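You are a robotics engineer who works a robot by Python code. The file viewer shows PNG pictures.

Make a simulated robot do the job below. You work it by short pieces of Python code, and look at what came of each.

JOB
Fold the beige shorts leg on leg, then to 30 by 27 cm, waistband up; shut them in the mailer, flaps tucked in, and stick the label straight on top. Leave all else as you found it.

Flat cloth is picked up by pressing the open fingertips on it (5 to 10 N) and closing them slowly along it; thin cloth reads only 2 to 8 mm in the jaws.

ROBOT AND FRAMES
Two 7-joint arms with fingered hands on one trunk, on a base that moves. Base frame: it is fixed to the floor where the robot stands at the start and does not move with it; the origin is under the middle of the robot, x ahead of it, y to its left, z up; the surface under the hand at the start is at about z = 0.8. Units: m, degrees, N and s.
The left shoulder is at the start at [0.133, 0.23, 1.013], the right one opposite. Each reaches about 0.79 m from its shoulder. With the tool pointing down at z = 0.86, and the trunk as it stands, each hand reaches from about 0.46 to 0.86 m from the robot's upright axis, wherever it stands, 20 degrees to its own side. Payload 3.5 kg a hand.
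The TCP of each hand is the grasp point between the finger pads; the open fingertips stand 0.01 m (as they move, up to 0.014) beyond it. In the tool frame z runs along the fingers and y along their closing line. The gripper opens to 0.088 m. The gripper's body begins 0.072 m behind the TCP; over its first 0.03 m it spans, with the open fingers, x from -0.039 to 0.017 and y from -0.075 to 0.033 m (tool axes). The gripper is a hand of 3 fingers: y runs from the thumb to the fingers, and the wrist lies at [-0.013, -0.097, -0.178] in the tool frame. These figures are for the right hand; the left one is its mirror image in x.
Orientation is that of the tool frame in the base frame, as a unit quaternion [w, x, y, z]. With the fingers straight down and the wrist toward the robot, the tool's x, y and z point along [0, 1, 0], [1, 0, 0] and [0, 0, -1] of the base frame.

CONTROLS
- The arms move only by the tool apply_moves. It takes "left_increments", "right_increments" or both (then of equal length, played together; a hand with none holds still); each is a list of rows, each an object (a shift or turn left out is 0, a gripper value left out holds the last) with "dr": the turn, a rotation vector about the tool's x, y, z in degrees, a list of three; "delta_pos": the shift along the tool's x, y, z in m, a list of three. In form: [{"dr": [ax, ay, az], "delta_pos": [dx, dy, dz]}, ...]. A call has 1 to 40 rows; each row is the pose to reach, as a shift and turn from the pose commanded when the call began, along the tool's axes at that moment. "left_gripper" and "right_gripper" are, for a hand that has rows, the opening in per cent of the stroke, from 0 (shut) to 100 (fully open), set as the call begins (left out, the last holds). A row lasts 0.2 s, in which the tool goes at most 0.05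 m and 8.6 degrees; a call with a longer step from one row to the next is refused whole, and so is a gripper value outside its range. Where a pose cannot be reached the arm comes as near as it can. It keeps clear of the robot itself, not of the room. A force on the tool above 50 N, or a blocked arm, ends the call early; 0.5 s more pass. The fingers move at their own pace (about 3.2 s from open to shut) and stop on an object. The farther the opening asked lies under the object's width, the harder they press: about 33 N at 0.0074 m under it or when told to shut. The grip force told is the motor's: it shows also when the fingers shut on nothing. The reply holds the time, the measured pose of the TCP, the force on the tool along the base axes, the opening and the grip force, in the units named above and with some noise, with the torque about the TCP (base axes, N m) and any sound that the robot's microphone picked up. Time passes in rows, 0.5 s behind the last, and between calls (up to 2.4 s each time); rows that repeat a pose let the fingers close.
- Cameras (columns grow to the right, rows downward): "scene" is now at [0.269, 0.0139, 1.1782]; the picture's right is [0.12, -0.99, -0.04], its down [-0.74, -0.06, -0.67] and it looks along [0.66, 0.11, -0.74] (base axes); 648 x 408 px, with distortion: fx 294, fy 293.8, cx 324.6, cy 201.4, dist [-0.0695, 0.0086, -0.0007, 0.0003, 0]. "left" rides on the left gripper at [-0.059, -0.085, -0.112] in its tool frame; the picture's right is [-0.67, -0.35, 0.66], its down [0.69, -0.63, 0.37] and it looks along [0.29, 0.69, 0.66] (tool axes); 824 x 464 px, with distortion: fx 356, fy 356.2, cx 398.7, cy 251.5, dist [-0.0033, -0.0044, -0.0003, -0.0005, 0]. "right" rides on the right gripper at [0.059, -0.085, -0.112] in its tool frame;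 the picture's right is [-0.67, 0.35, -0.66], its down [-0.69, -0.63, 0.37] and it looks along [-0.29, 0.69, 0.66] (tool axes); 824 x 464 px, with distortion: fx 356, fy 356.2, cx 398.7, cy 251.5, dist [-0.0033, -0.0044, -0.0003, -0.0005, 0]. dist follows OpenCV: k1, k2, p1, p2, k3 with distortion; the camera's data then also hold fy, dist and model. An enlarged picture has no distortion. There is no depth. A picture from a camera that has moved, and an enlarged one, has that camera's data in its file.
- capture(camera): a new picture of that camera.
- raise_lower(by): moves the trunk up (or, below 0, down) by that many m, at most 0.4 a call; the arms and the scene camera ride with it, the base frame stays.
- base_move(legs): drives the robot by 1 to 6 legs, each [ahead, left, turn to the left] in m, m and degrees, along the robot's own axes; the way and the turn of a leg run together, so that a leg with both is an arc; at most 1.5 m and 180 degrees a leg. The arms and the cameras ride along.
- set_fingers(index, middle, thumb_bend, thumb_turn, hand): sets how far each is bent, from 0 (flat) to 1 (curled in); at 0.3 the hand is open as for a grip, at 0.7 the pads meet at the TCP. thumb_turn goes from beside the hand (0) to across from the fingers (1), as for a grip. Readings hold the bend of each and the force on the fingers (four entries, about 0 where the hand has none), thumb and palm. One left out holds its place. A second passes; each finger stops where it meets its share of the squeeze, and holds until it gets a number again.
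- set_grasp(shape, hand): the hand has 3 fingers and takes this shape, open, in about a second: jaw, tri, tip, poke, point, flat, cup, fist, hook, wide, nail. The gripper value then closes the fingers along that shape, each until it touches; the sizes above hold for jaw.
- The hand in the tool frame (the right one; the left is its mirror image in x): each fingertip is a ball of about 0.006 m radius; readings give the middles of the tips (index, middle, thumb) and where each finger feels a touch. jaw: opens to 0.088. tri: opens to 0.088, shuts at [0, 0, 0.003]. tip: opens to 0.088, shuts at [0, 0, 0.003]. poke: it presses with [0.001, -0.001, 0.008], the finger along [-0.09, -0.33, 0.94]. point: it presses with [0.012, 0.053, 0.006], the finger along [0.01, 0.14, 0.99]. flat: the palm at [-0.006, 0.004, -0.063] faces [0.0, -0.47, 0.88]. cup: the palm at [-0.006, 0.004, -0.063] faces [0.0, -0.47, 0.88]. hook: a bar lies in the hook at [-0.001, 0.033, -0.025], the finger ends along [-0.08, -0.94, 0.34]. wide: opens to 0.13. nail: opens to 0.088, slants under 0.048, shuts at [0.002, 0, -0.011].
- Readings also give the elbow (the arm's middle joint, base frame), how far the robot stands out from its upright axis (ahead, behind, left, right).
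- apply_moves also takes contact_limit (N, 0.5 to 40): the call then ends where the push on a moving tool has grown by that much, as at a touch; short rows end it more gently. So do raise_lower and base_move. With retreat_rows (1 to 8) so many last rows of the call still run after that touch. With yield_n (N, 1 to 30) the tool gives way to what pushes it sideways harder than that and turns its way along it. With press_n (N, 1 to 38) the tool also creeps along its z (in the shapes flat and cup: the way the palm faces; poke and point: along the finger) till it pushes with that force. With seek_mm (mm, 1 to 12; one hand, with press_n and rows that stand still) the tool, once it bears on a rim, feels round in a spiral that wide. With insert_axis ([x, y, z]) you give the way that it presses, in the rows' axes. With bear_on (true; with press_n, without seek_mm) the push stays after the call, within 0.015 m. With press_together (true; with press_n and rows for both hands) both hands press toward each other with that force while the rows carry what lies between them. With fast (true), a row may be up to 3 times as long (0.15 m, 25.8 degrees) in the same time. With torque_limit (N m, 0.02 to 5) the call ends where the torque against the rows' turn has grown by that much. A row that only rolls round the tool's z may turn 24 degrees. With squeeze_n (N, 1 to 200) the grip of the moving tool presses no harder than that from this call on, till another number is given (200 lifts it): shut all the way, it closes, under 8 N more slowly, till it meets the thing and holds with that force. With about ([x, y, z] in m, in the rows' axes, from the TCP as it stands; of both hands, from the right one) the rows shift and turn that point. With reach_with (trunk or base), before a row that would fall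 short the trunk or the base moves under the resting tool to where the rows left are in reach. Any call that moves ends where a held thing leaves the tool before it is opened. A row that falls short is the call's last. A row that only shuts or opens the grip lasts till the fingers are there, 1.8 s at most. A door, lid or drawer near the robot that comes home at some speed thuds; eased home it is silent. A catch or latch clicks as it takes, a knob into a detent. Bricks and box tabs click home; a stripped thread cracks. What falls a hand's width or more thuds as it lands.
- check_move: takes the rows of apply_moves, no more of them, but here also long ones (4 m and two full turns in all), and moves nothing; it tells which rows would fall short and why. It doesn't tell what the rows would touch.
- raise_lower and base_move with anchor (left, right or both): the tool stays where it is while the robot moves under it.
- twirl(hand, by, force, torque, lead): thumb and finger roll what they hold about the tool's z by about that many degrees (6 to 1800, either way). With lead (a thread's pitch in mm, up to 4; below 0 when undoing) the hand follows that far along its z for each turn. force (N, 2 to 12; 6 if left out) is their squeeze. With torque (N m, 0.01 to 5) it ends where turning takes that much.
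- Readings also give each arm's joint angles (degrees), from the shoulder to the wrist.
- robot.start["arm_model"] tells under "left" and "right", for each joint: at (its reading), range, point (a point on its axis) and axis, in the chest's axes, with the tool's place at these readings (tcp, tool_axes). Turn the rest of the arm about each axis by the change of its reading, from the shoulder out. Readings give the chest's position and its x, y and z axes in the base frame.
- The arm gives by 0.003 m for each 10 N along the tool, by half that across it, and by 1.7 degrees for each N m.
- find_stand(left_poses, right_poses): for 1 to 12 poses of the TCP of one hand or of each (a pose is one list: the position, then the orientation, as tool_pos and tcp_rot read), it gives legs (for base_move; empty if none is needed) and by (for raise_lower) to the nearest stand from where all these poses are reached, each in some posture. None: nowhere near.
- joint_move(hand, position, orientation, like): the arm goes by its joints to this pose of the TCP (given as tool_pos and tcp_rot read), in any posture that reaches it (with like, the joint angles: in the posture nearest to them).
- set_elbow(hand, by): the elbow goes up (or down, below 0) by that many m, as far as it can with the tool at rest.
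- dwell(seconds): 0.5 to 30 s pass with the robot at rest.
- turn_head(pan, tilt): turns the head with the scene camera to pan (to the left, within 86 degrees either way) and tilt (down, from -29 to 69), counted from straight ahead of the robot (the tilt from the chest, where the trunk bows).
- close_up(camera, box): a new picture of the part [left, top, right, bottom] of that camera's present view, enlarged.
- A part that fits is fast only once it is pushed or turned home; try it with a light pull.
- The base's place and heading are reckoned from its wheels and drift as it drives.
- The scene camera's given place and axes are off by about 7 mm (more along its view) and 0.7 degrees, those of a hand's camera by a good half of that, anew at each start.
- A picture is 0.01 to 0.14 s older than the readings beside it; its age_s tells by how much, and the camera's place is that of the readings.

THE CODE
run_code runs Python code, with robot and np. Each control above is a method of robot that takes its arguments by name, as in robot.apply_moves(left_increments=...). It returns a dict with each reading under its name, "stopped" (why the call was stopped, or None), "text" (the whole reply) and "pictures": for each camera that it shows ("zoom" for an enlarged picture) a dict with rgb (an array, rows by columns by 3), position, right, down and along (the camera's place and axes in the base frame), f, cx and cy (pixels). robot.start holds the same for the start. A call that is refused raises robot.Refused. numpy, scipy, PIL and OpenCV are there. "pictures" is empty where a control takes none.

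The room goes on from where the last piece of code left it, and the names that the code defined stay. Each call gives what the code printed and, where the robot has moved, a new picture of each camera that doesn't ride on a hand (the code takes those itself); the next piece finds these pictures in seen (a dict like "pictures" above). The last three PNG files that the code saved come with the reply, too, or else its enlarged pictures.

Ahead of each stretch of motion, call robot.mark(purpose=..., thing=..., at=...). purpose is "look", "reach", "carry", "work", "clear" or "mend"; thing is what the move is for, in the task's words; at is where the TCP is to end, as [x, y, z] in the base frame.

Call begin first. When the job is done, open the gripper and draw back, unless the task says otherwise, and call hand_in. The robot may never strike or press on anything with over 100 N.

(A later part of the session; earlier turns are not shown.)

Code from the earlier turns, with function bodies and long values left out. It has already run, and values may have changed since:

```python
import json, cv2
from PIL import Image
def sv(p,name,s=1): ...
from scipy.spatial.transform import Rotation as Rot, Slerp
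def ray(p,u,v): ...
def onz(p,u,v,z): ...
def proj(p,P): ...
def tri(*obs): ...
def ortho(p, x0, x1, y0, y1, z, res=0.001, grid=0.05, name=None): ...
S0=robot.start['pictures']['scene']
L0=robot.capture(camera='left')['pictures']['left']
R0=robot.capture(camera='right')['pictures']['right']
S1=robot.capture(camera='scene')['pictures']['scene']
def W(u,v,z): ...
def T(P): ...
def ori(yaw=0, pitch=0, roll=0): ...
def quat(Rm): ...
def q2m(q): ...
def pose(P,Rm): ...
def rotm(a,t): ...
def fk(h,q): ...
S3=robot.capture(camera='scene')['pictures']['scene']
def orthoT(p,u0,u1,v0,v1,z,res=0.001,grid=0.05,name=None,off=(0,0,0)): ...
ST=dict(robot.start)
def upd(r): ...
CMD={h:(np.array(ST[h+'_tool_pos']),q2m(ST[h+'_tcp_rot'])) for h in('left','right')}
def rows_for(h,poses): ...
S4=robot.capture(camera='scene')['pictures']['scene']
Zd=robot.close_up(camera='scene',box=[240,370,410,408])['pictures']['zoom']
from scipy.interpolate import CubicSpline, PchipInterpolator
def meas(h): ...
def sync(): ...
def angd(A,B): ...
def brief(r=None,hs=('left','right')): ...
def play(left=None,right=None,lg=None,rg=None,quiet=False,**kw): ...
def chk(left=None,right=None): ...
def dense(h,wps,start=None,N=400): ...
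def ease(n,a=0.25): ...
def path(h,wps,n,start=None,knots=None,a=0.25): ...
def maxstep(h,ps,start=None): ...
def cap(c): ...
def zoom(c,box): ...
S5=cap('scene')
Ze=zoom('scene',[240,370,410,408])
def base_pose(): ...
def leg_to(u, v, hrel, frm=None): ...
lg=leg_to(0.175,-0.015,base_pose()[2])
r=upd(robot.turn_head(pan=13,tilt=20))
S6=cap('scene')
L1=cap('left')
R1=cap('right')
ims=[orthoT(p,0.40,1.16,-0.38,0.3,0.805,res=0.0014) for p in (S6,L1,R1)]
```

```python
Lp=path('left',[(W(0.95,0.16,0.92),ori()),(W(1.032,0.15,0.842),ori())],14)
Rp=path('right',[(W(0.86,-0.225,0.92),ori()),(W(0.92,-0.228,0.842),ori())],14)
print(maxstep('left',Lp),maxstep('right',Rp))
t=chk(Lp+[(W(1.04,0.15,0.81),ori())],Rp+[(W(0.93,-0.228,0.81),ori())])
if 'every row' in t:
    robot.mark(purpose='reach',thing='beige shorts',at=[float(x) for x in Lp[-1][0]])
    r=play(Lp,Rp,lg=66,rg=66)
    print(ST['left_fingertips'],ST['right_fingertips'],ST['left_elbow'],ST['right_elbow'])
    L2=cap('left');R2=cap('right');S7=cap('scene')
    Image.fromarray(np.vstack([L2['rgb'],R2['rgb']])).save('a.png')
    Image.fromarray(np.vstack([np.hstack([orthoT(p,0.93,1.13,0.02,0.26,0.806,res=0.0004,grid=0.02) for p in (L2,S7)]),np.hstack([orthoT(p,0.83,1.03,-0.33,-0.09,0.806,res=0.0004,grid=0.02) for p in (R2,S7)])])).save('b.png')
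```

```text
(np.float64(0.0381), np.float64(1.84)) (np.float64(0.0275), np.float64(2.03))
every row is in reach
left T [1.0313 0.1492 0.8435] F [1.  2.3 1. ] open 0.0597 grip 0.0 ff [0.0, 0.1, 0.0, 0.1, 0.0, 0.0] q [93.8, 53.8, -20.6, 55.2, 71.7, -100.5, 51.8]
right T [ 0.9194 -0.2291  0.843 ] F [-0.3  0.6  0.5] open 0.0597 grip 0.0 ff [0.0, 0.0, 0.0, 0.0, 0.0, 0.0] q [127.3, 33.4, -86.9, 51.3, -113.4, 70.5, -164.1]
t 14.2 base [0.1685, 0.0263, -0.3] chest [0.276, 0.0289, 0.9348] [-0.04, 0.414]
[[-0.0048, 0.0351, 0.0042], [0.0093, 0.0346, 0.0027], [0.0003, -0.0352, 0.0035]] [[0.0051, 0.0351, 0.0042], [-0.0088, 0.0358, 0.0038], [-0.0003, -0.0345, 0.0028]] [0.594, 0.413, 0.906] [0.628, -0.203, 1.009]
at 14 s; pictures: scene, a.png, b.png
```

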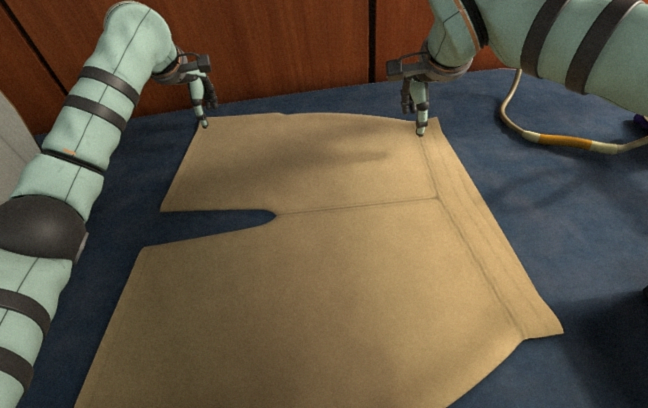

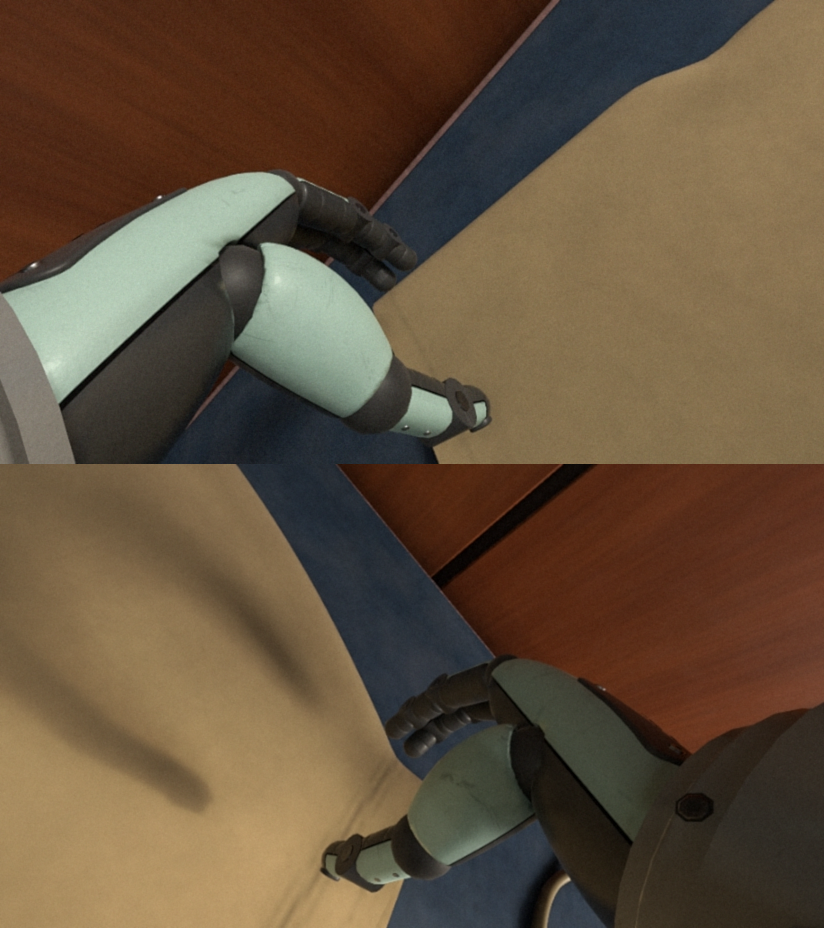

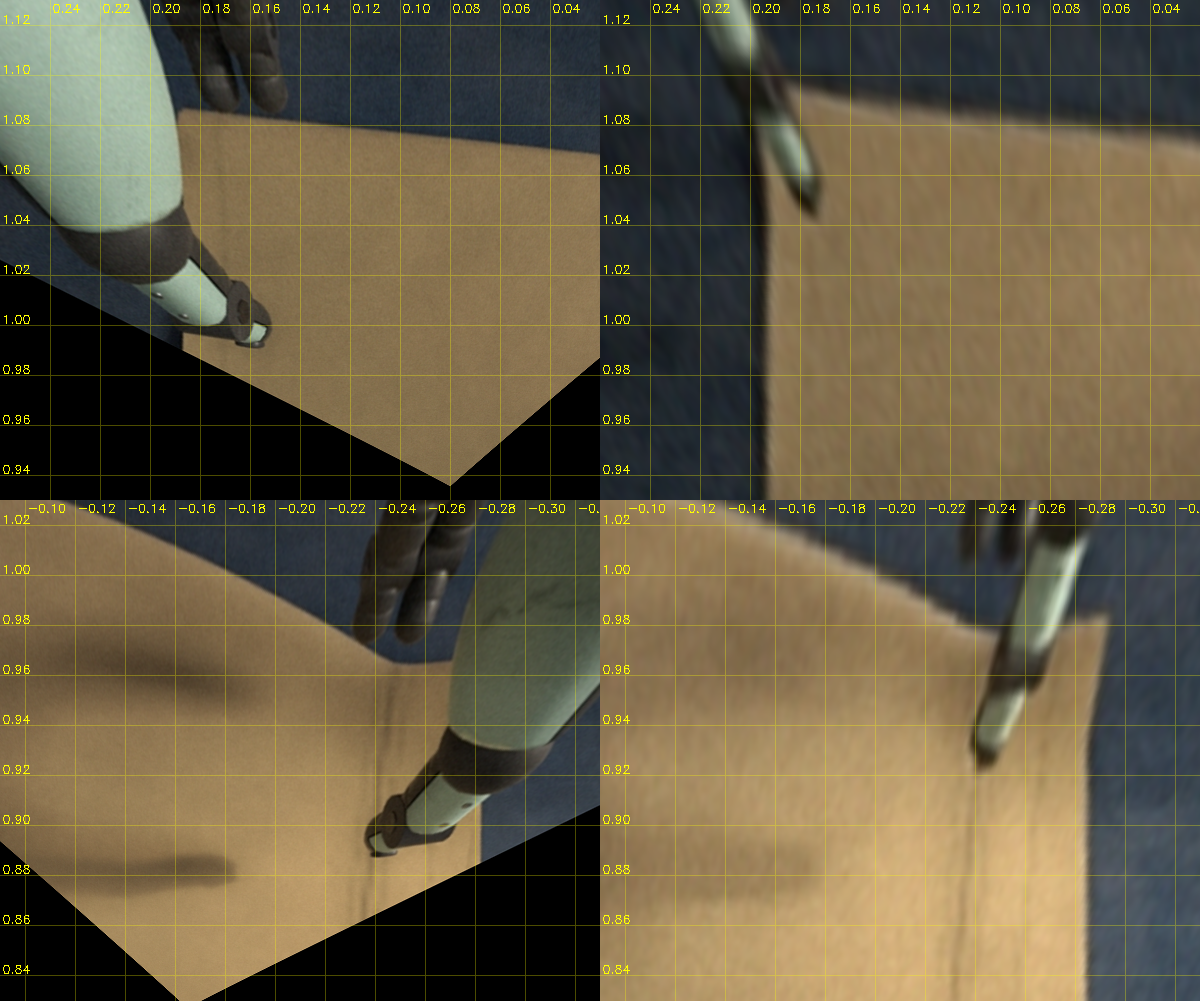

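```python
def tips(h):
    p,Rm=meas(h);return p+np.array(ST[h+'_fingertips'])@Rm.T
def mark_img(p,Ps,s=2,rad=0.006):
    im=np.array(Image.fromarray(p['rgb']).resize((p['rgb'].shape[1]*s,p['rgb'].shape[0]*s),Image.LANCZOS))
    for P in Ps:
        uv=proj(p,P)[0];d=(np.array(P)-p['position'])@p['along']
        cv2.circle(im,(int(round((uv[0]+0.5)*s-0.5)),int(round((uv[1]+0.5)*s-0.5))),max(2,int(rad/d*p['f']*s)),(255,0,0),1)
    return im
zl=zoom('left',[340,220,540,440]);zr=zoom('right',[290,220,490,440])
Image.fromarray(np.hstack([mark_img(zl,tips('left'),1),mark_img(zr,tips('right'),1)])).save('a.png')
z1=zoom('scene',[160,65,268,140]);z2=zoom('scene',[370,70,478,145])
Image.fromarray(np.vstack([mark_img(z1,tips('left'),2),mark_img(z2,tips('right'),2)])).save('b.png')
print(zl['rgb'].shape,z1['rgb'].shape)
```

```text
(460, 824, 3) (411, 648, 3)
at 14 s; pictures: a.png, b.png
```

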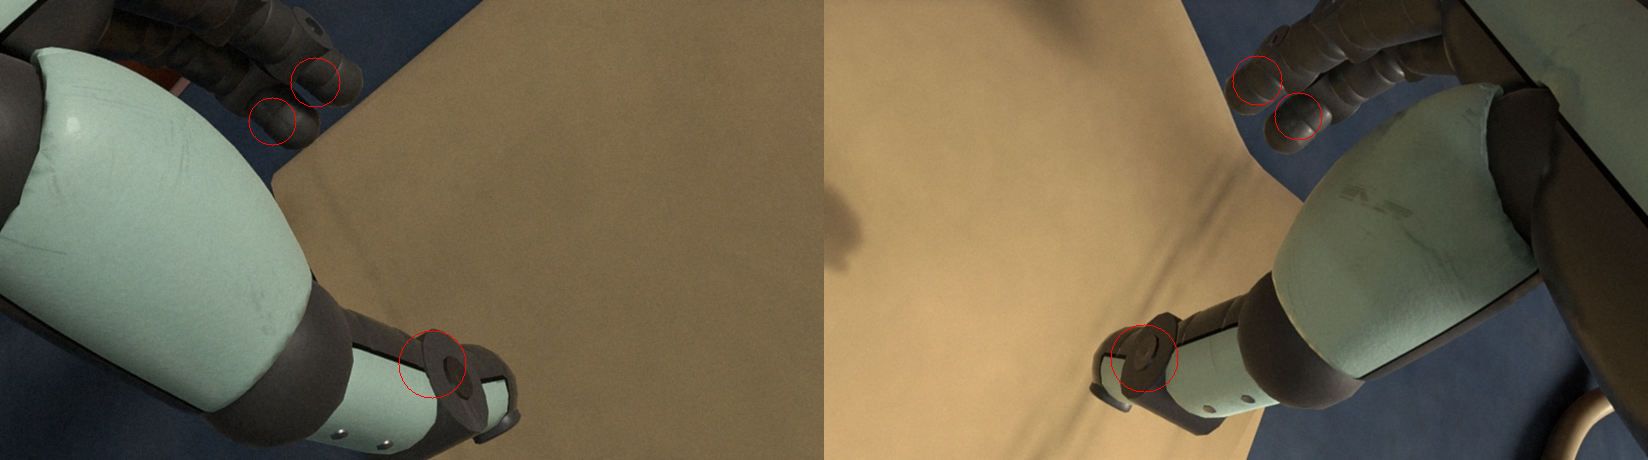

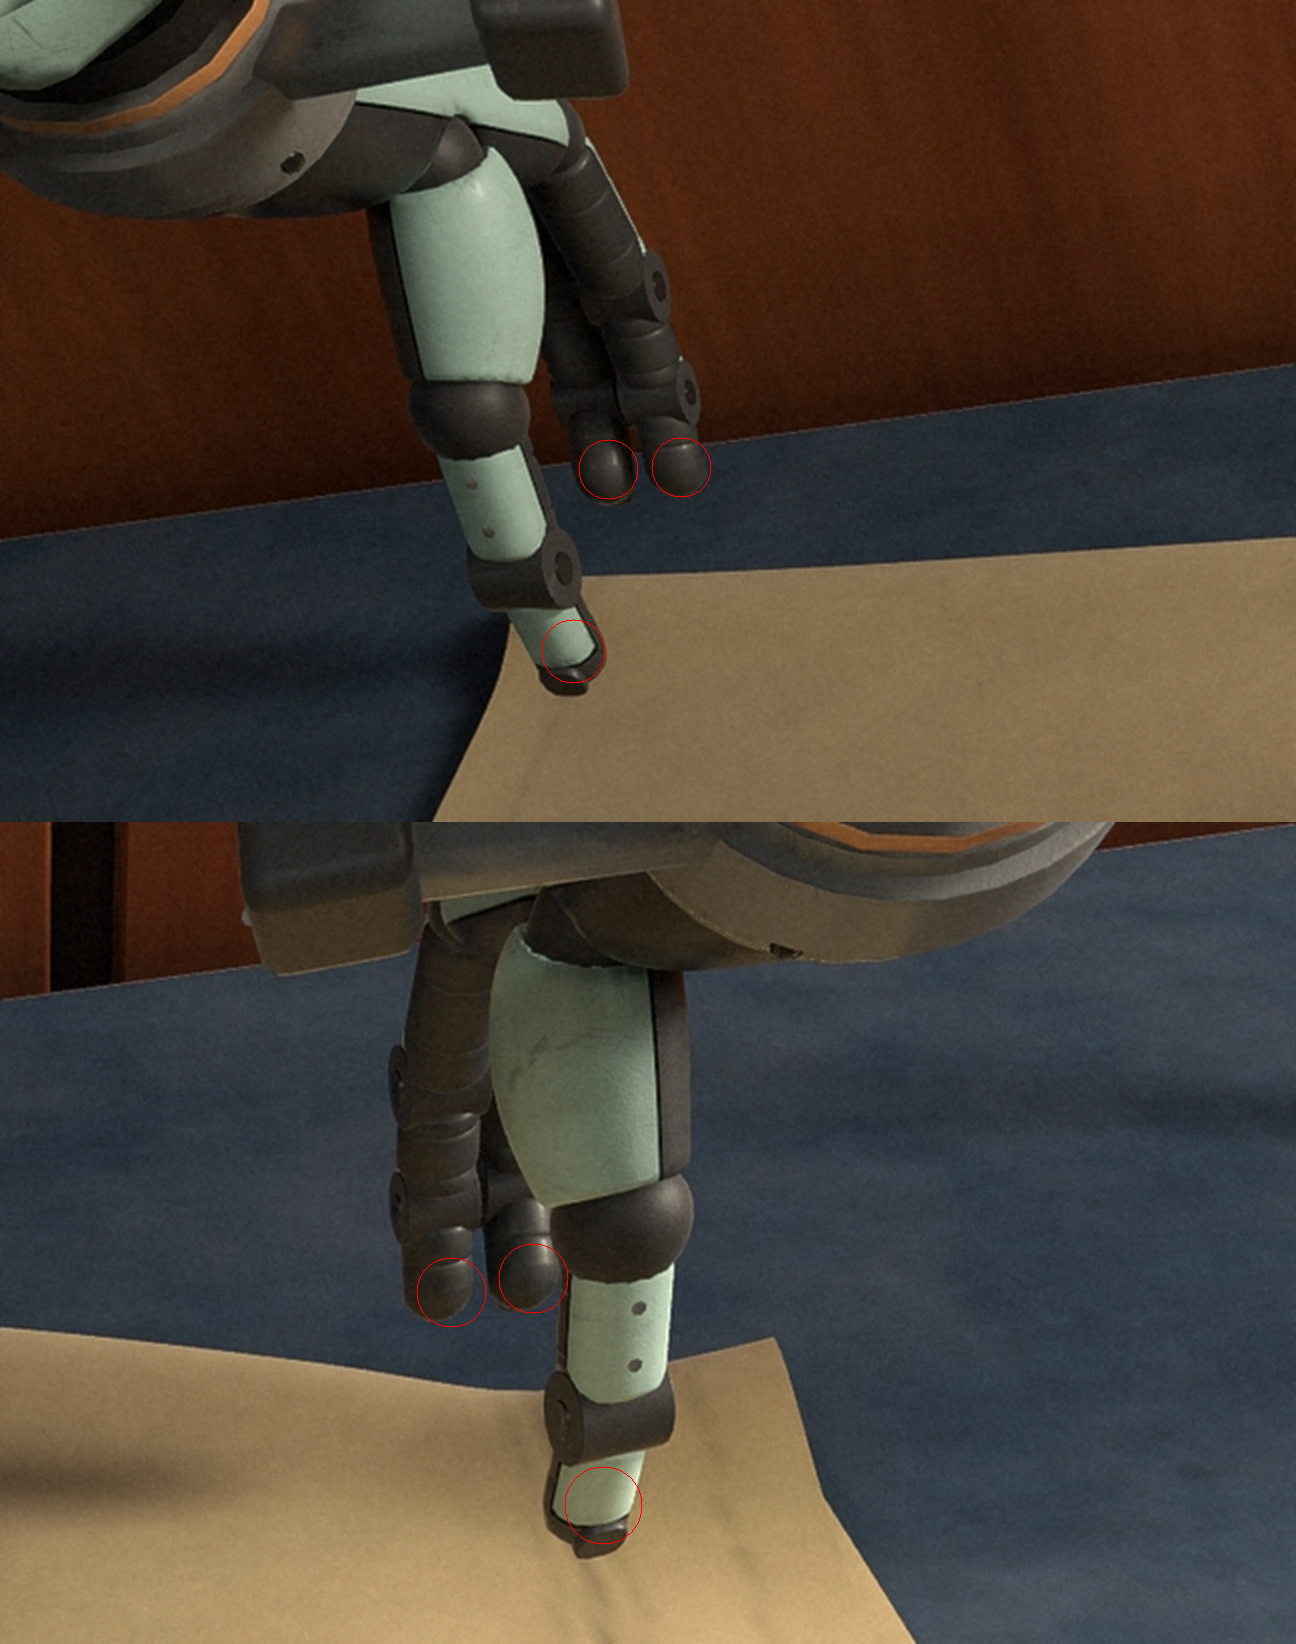

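```python
from scipy.optimize import least_squares
def gray(p): return cv2.cvtColor(p['rgb'],cv2.COLOR_RGB2GRAY)
pics=dict(S0=S0,S1=S1,S4=S4,S5=S5,S6=S6,L0=L0,L1=L1,L2=L2,R0=R0,R1=R1,R2=R2)
feat=dict(crotch=onz(S0,269,148,0.805),nho=onz(S0,135.5,303,0.808),nhi=onz(S0,175,171,0.806),fhi=onz(S0,183,149.5,0.806),fho=onz(S0,201,87,0.812),wf=onz(S0,380.5,85.5,0.812),wn=onz(S0,440,196.5,0.806),wseam=onz(S0,376,134,0.805))
tiles=[];idx=[]
for pn in ('S0','S6','L0','L1','L2','R0','R1','R2'):
    p=pics[pn];row=[]
    for fn,P in feat.items():
        uv=proj(p,P)[0];H,Wd=p['rgb'].shape[:2]
        if not(5<uv[0]<Wd-5 and 5<uv[1]<H-5) or (P-p['position'])@p['along']<0.05: row.append(np.zeros((180,180,3),np.uint8));continue
        c=np.round(uv).astype(int)
        M=np.array([[4,0,90-4*c[0]],[0,4,90-4*c[1]]],float)
        t=cv2.warpAffine(p['rgb'],M,(180,180),flags=cv2.INTER_CUBIC)
        t=np.clip(t*1.3,0,255).astype(np.uint8)
        cv2.putText(t,'%s %s %d,%d'%(pn,fn,c[0],c[1]),(2,12),0,0.4,(255,255,0),1);cv2.drawMarker(t,(90,90),(255,0,0),cv2.MARKER_CROSS,6,1)
        row.append(t)
    tiles.append(np.hstack(row))
Image.fromarray(np.vstack(tiles)).save('a.png')
```

```text
at 14 s; pictures: a.png
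```

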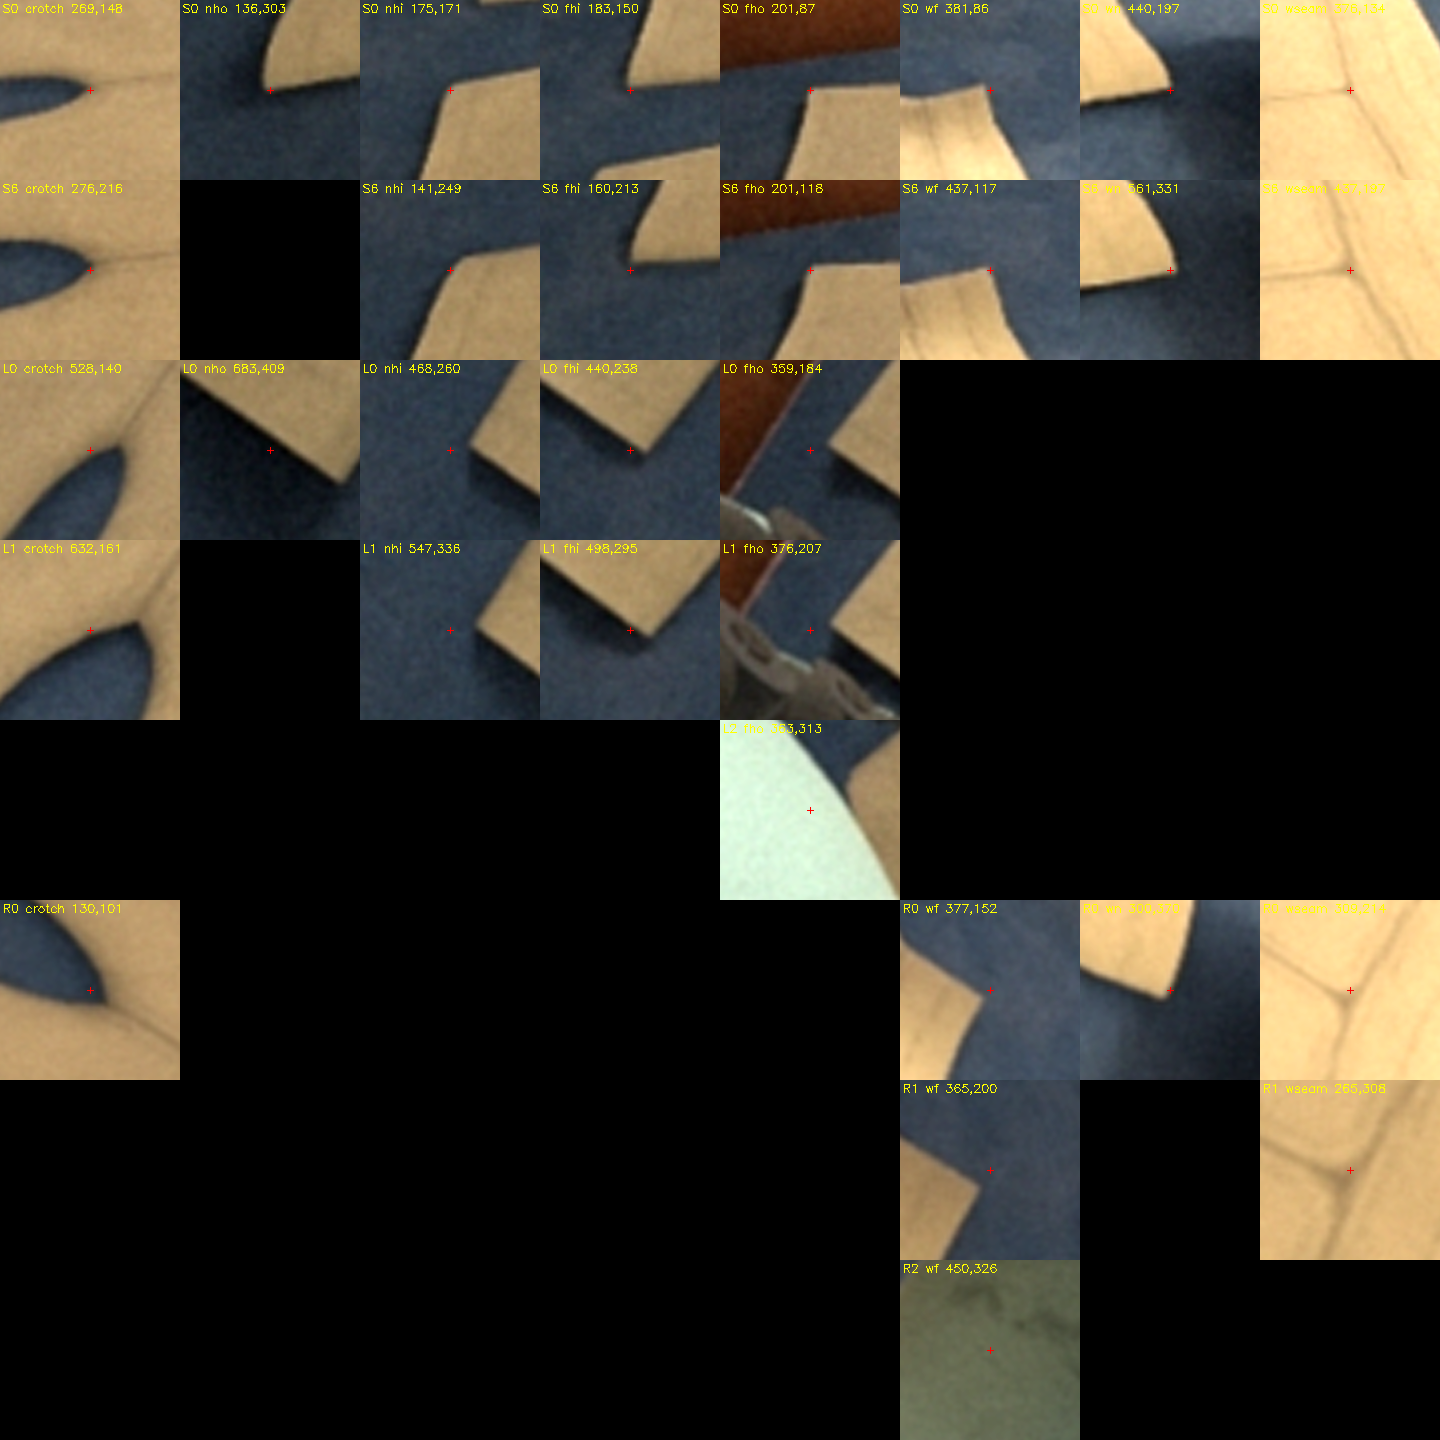

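```python
def o(c,dx,dy): return (c[0]+dx/4,c[1]+dy/4)
OBS=[('S0','crotch',o((269,148),0,0)),('S0','nho',o((136,303),-5,0)),('S0','nhi',o((175,171),-2,-6)),('S0','fhi',o((183,150),-3,-4)),('S0','fho',o((201,87),-1,-2)),('S0','wf',o((381,86),-3,-5)),('S0','wn',o((440,197),0,-3)),('S0','wseam',o((376,134),-2,-1)),
('S6','crotch',o((276,216),4,-6)),('S6','nhi',o((141,249),11,-11)),('S6','fhi',o((160,213),1,-8)),('S6','fho',o((201,118),0,-4)),('S6','wf',o((437,117),1,-2)),('S6','wn',o((561,331),7,2)),('S6','wseam',o((437,197),-3,-4)),
('L0','crotch',o((528,140),32,-4)),('L0','nho',o((683,409),73,35)),('L0','nhi',o((468,260),20,-6)),('L0','fhi',o((440,238),17,3)),('L0','fho',o((359,184),19,-7)),
('L1','crotch',o((632,161),47,-8)),('L1','nhi',o((547,336),27,-6)),('L1','fhi',o((498,295),22,6)),('L1','fho',o((376,207),21,-7)),('L2','fho',o((363,313),39,-29)),
('R0','crotch',o((130,101),16,13)),('R0','wf',o((377,152),-7,6)),('R0','wn',o((300,370),-4,10)),('R0','wseam',o((309,214),-3,11)),('R1','wf',o((365,200),-10,16)),('R1','wseam',o((265,308),-4,15))]
print(proj(R0,feat['wseam']),proj(L2,feat['fho']))
tl,tr=tips('left'),tips('right')
KN=[(zl,'left',tl[0],(338,84),3),(zl,'left',tl[1],(295,126),3),(zl,'left',tl[2],(484,378),6),(zr,'right',tr[0],(426,89),3),(zr,'right',tr[1],(464,131),3),(zr,'right',tr[2],(300,358),6),
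(z1,'scene',tl[0],(679/2,467/2),2),(z1,'scene',tl[1],(603/2,471/2),2),(z1,'scene',tl[2],(574/2,650/2),3),(z2,'scene',tr[0],(439/2,(1286-822)/2),2),(z2,'scene',tr[1],(524/2,(1278-822)/2),2),(z2,'scene',tr[2],(587/2,(1502-822)/2),3)]
cam_of=lambda n:{'S':'scene','L':'left','R':'right'}[n[0]]
def corr(p,e,ref=None):
    ref=ref or p
    A=np.stack([ref['right'],ref['down'],ref['along']],1)
    dR=Rot.from_rotvec(A@e[3:]).as_matrix();q=dict(p)
    q['position']=p['position']+A@e[:3]
    for k in('right','down','along'): q[k]=dR@p[k]
    return q
refs={id(zl):L2,id(zr):R2,id(z1):S7,id(z2):S7}
fn=list(feat);cams=['scene','left','right']
def res(x):
    E={c:x[6*i:6*i+6] for i,c in enumerate(cams)};b=x[18:21];X=dict(zip(fn,x[21:].reshape(-1,3)));r=[]
    for pn,f,uv in OBS:
        P=X[f]
        if pn in('S0','L0','R0'): P=Rot.from_euler('z',b[2]).apply(P)+[b[0],b[1],0]
        r+=list((proj(corr(pics[pn],E[cam_of(pn)]),P)[0]-uv)/(0.7 if pn!='L2' else 2))
    for p,c,P,uv,s in KN: r+=list((proj(corr(p,E[c],refs[id(p)]),P)[0]-uv)/s)
    for c in cams:
        k=1 if c=='scene' else 0.6
        r+=list(E[c][:3]/(0.005*k))+list(E[c][3:]/np.radians(0.5*k))
    r+=list(b/[0.003,0.003,0.004])
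    return np.array(r)
x0=np.concatenate([np.zeros(21),np.array([feat[f] for f in fn]).ravel()])
s=least_squares(res,x0,loss='soft_l1',x_scale=0.001)
CAL={c:s.x[6*i:6*i+6] for i,c in enumerate(cams)}
for c in cams: print(c,CAL[c][:3],np.degrees(CAL[c][3:]))
print(s.x[18:21],np.round(res(s.x),1))
for f,P in zip(fn,s.x[21:].reshape(-1,3)): print(f,T(P))
```

```text
[[309.4712 213.9899]] [[363.2449 313.1975]]
scene [ 0.0012  0.0005 -0.0019] [-0.0242 -0.0136  0.0924]
left [-0.0043 -0.0004  0.0068] [-0.0713 -0.5778 -0.2197]
right [ 0.0021 -0.0026 -0.0046] [-0.0477  0.008  -0.144 ]
[-0.0001  0.001  -0.0003] [ 0.1 -0.5 -0.3  0.5  1.5 -0.1  0.2  0.2  0.6 -0.  -1.   0.1  0.1 -0.1
 -0.2 -0.1  0.4  0.4 -0.3 -0.5 -0.3  0.1  1.  -0.1 -1.  -0.1 -0.1 -0.1
  0.9  0.7 -0.1 -0.  -0.1 -0.3  0.   0.3  0.4 -0.1 -0.   0.3 -0.2 -0.2
  0.1  0.2 -0.3 -0.1 -0.  -0.  -0.7  0.6 -0.5  0.1  0.3  0.2 -0.   0.2
  0.1 -0.6  0.5  0.5 -0.1 -0.2  1.  -0.1  0.4 -0.6 -2.2  0.9 -0.5  0.1
 -0.  -2.   1.8  0.6 -0.5  0.1  0.4 -0.3 -0.8  0.2  0.3  0.7 -0.6 -0.7
  0.5 -0.1  0.2  0.1 -0.4 -0.  -0.   0.2 -1.4 -0.1  2.3 -0.2 -1.9 -0.7
  0.7 -0.9 -1.5 -0.2  0.  -0.5 -0.   0.3 -0.1]
crotch [0.7731 0.0041 0.8024]
nho [0.4552 0.1949 0.8088]
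nhi [0.7388 0.194  0.8047]
fhi [0.8072 0.1934 0.8035]
fho [1.0882 0.1921 0.8106]
wf [ 0.9592 -0.2847  0.8198]
wn [ 0.5707 -0.2843  0.8092]
wseam [ 0.7687 -0.2236  0.8081]
at 14 s; pictures: none, as the robot has not moved
```

```python
def cap(c):
    p=robot.capture(camera=c)['pictures'][c];RAW[c]=p;return corr(p,CAL[c])
RAW={}
def zoom(c,box):
    ref=robot.capture(camera=c)['pictures'][c]
    return corr(robot.close_up(camera=c,box=[int(b) for b in box])['pictures']['zoom'],CAL[c],ref)
def zoom_at(c,P,w=160):
    p=cap(c);uv=proj(p,P)[0];H,Wd=p['rgb'].shape[:2];h=w*H/Wd
    x=float(np.clip(uv[0],w/2,Wd-w/2));y=float(np.clip(uv[1],h/2,H-h/2))
    return zoom(c,[x-w/2,y-h/2,x+w/2,y+h/2])
def stack(ims,name,cols=2):
    ims=[i['rgb'] if isinstance(i,dict) else i for i in ims]
    H=max(i.shape[0] for i in ims);Wd=max(i.shape[1] for i in ims)
    ims=[np.pad(i,((0,H-i.shape[0]),(0,Wd-i.shape[1]),(0,0))) for i in ims]
    while len(ims)%cols: ims.append(np.zeros_like(ims[0]))
    Image.fromarray(np.vstack([np.hstack(ims[i:i+cols]) for i in range(0,len(ims),cols)])).save(name)
def hands_view(name='a.png',w=150):
    stack([zoom('left',[290,190,640,440]),zoom('right',[190,190,540,440]),zoom_at('scene',meas('left')[0],w),zoom_at('scene',meas('right')[0],w)],name)
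Lp=path('left',[(W(1.043,0.155,0.829),ori())],3);Lp+=[Lp[-1]]*7
Rp=path('right',[(W(0.924,-0.228,0.829),ori())],3);Rp+=[Rp[-1]]*7
t=chk(Lp+[(W(1.043,0.155,0.805),ori())],Rp+[(W(0.924,-0.228,0.805),ori())])
if 'every row' in t:
    robot.mark(purpose='reach',thing='beige shorts',at=[float(x) for x in W(1.043,0.155,0.81)])
    r=play(Lp,Rp,press_n=7)
    print(ST['left_fingertips'],ST['right_fingertips'])
    hands_view()
```

```text
every row is in reach
left T [1.0431 0.1544 0.817 ] F [-0.7  4.1 -0.9] open 0.0597 grip 0.0 ff [0.0, 0.0, 0.0, 0.0, 0.1, 0.0] q [92.9, 52.6, -21.2, 51.0, 69.0, -94.5, 47.7]
right T [ 0.9241 -0.2289  0.8195] F [-1.2  1.5  2.5] open 0.0597 grip 0.1 ff [0.1, 0.0, 0.0, 0.0, 0.0, 0.1] q [125.1, 32.2, -87.1, 50.3, -113.9, 68.1, -163.0]
t 16.7 base [0.1685, 0.0263, -0.3] chest [0.2762, 0.029, 0.9347] [-0.04, 0.414]
[[-0.0048, 0.0351, 0.0042], [0.0093, 0.0346, 0.0027], [0.0003, -0.0352, 0.0035]] [[0.0051, 0.0351, 0.0042], [-0.0088, 0.0358, 0.0038], [-0.0003, -0.0345, 0.0028]]
at 17 s; pictures: scene, a.png
```

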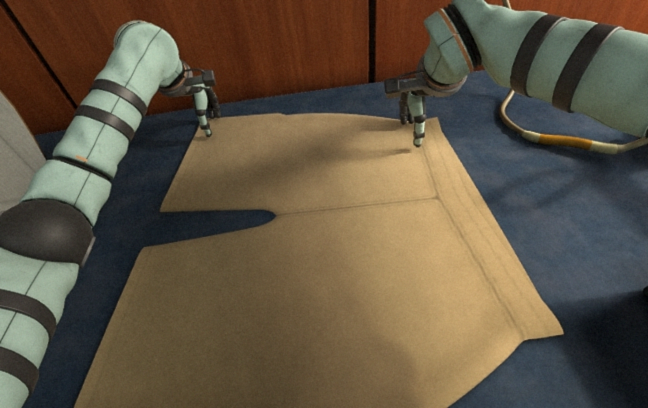

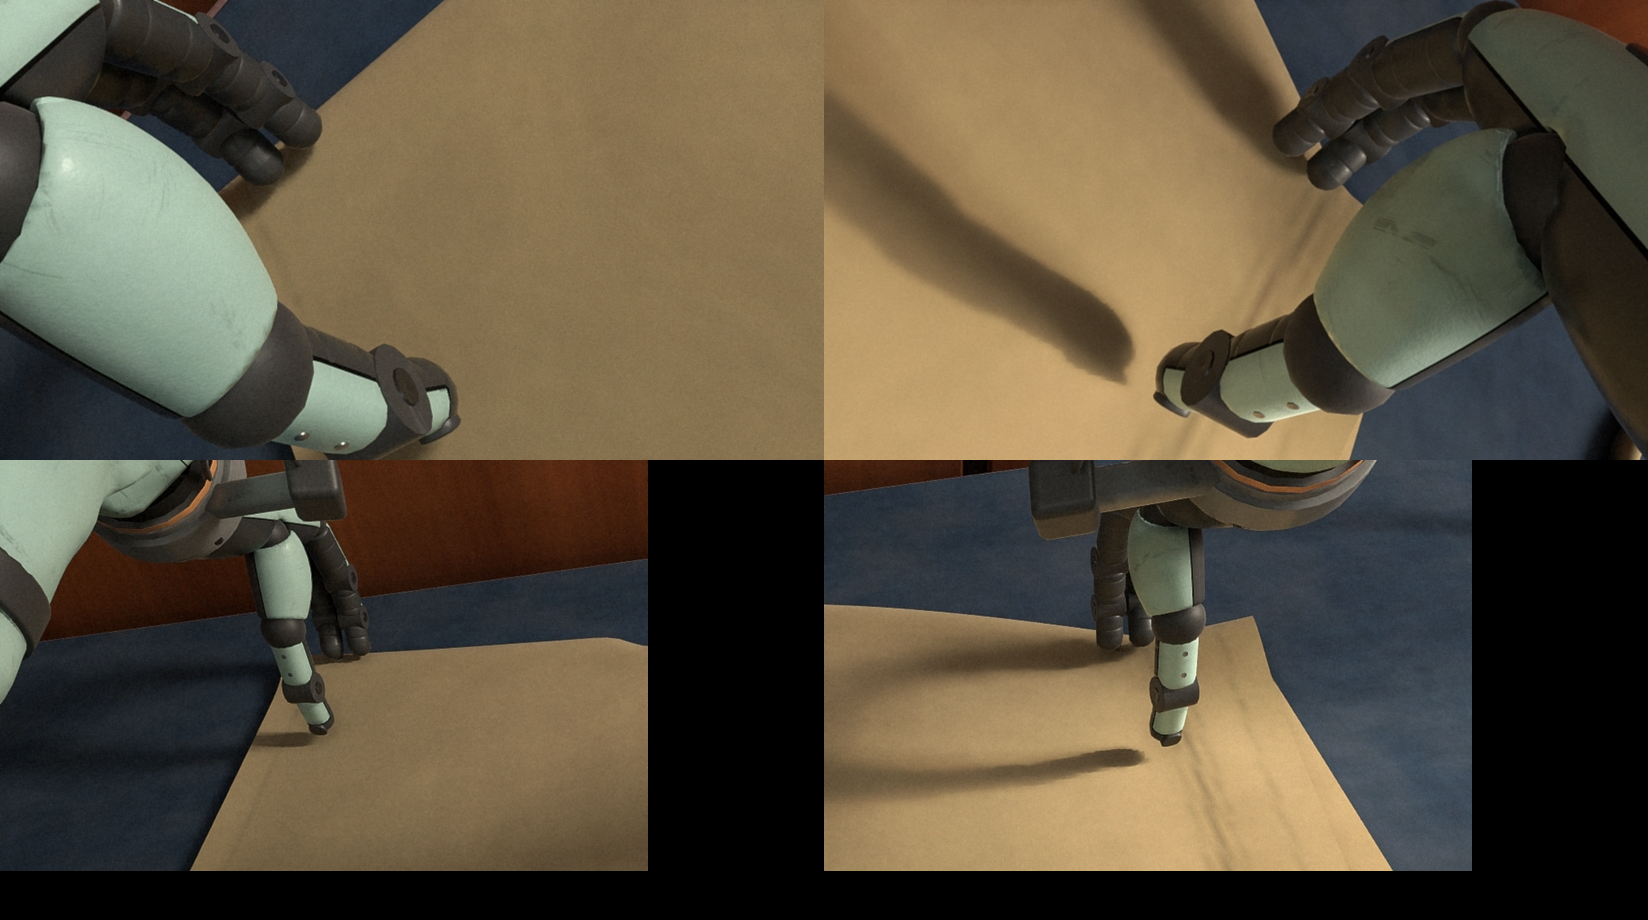

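```python
Lp=path('left',[(W(1.043,0.155,0.814),ori())],2);Lp+=[Lp[-1]]*5
Rp=path('right',[(W(0.924,-0.228,0.815),ori())],2);Rp+=[Rp[-1]]*5
r=play(Lp,Rp,press_n=7)
print(ST['left_fingertips'],ST['right_fingertips'])
hands_view()
```

```text
left T [1.0422 0.1541 0.811 ] F [1.1 4.1 7.5] open 0.0577 grip 0.0 ff [0.2, 0.0, 0.0, 0.0, 0.0, 0.1] q [91.9, 52.5, -21.3, 51.4, 68.4, -93.4, 47.6]
right T [ 0.9235 -0.2282  0.8115] F [-1.   0.2  5.9] open 0.0597 grip 0.0 ff [0.0, 0.0, 0.0, 0.0, 0.0, 0.0] q [124.3, 31.9, -87.3, 50.5, -114.4, 67.1, -162.0]
t 18.6 base [0.1685, 0.0263, -0.3] chest [0.2745, 0.0284, 0.9351] [-0.04, 0.414]
[[-0.0047, 0.0339, 0.0034], [0.0092, 0.0349, 0.004], [0.0003, -0.0352, 0.0035]] [[0.0051, 0.0351, 0.0042], [-0.0088, 0.0358, 0.0038], [-0.0005, -0.0361, 0.0029]]
at 19 s; pictures: scene, a.png
```

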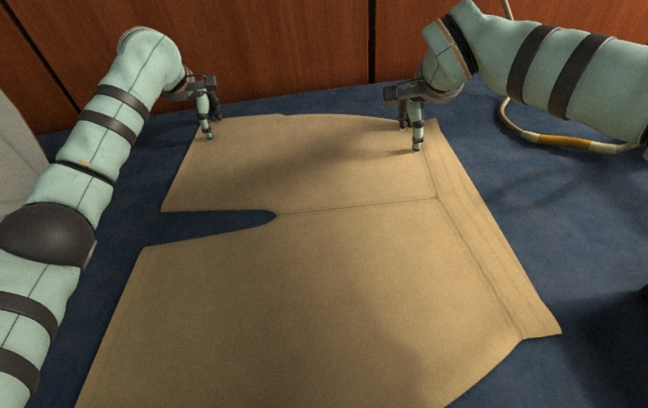

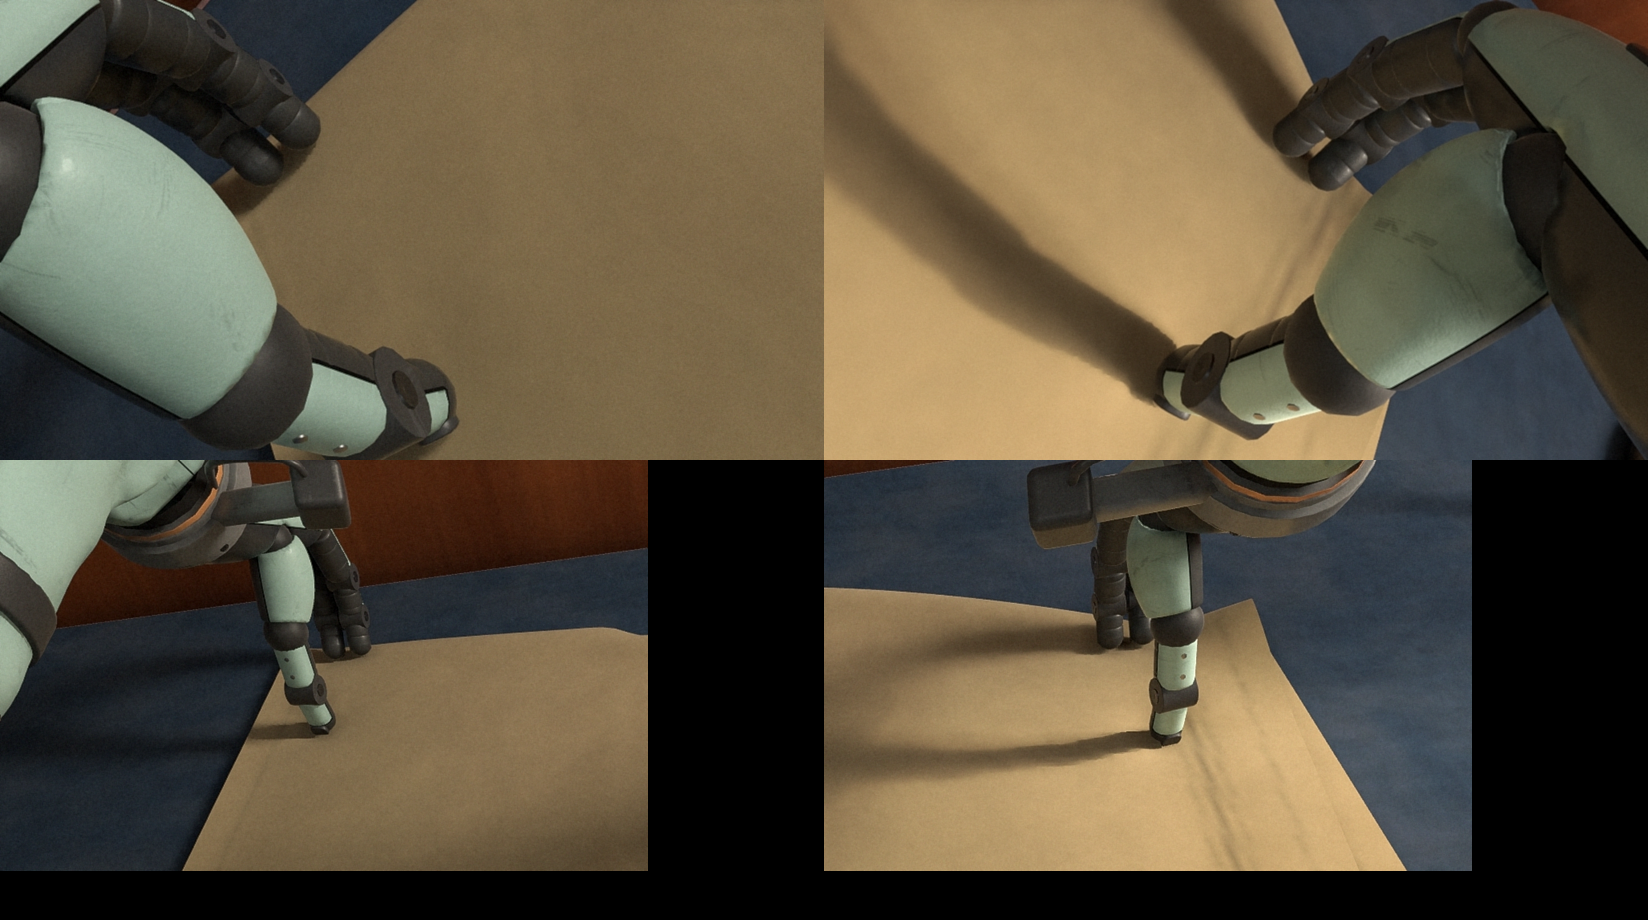

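```python
def pinch_rows(h,shift,n=11,extra=3):
    p,Rm=CMD[h]
    return [(p+Rm[:,1]*shift*min(1,(i+1)/n),Rm) for i in range(n+extra)]
robot.mark(purpose='work',thing='beige shorts',at=[float(x) for x in W(1.015,0.155,0.81)])
r=play(pinch_rows('left',-0.027),pinch_rows('right',-0.027),lg=0,rg=0,press_n=7)
print(ST['left_fingertips'],ST['right_fingertips'])
hands_view()
```

```text
left T [1.0142 0.1547 0.8128] F [-2.1  2.7  6.4] open 0.007 grip 32.7 ff [0.0, 0.0, 0.0, 0.1, 0.0, 0.0] q [85.8, 55.7, -19.2, 64.0, 72.4, -99.7, 55.4]
right T [ 0.8948 -0.227   0.8124] F [0.1 0.6 8.4] open 0.0235 grip 5.1 ff [0.0, 0.0, 0.0, 0.0, 0.0, 0.0] q [124.9, 38.3, -88.5, 64.0, -117.6, 67.7, -153.9]
t 21.9 base [0.1684, 0.0263, -0.3] chest [0.2732, 0.0284, 0.9353] [-0.04, 0.414]
[[-0.0047, 0.0095, 0.002], [0.0083, 0.0101, 0.0014], [-0.0015, -0.0022, 0.0012]] [[0.0052, 0.02, 0.0038], [-0.0088, 0.0371, 0.0029], [0.0002, -0.0105, 0.0043]]
at 22 s; pictures: scene, a.png
```

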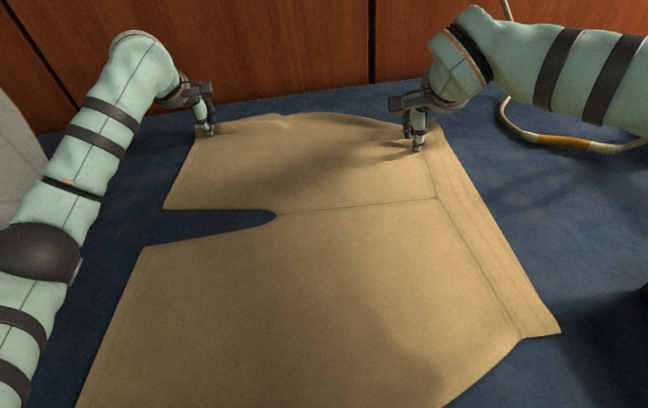

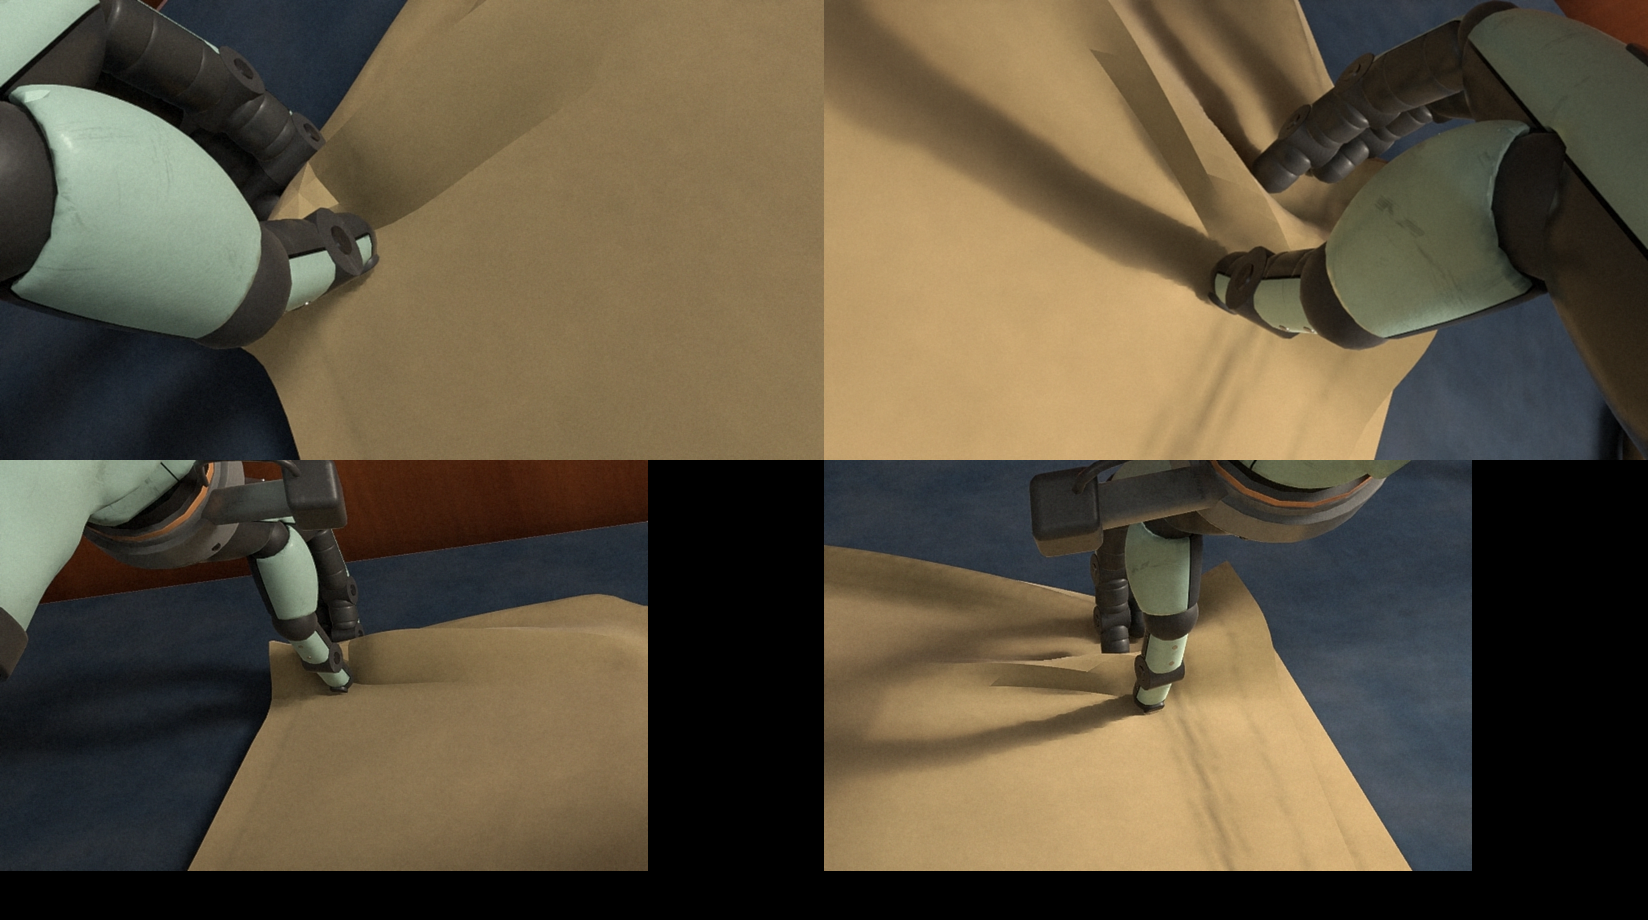

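```python
r=robot.capture(camera='right');print([k for k in r]); 
r=play(None,[CMD['right']]*6,rg=0,press_n=5)
print(ST['left_fingertips'],ST['right_fingertips'],ST['right_bend'])
hands_view()
```

```text
['stopped', 'text', 'taken', 'pictures']
left T [1.0145 0.1544 0.8128] F [-2.2  1.1  6.7] open 0.0061 grip 33.1 ff [0.0, 0.1, 0.0, 0.0, 0.1, 0.0] q [85.8, 55.8, -19.2, 64.1, 72.4, -99.7, 55.4]
right T [ 0.8948 -0.2274  0.8111] F [-0.9  3.5  6.7] open 0.0075 grip 32.8 ff [0.1, 0.0, 0.0, 0.0, 0.1, 0.0] q [124.8, 38.4, -88.6, 64.3, -117.8, 67.6, -153.6]
t 23.6 base [0.1685, 0.0263, -0.3] chest [0.2736, 0.0285, 0.9352] [-0.04, 0.414]
[[-0.005, 0.0114, 0.0016], [0.0083, 0.0101, 0.0014], [-0.002, -0.0021, 0.0008]] [[0.0057, 0.0121, 0.0026], [-0.0101, 0.0223, 0.0019], [-0.0029, 0.0111, -0.002]] [0.65, 0.57, 0.7, 1.0]
at 24 s; pictures: scene, a.png
```

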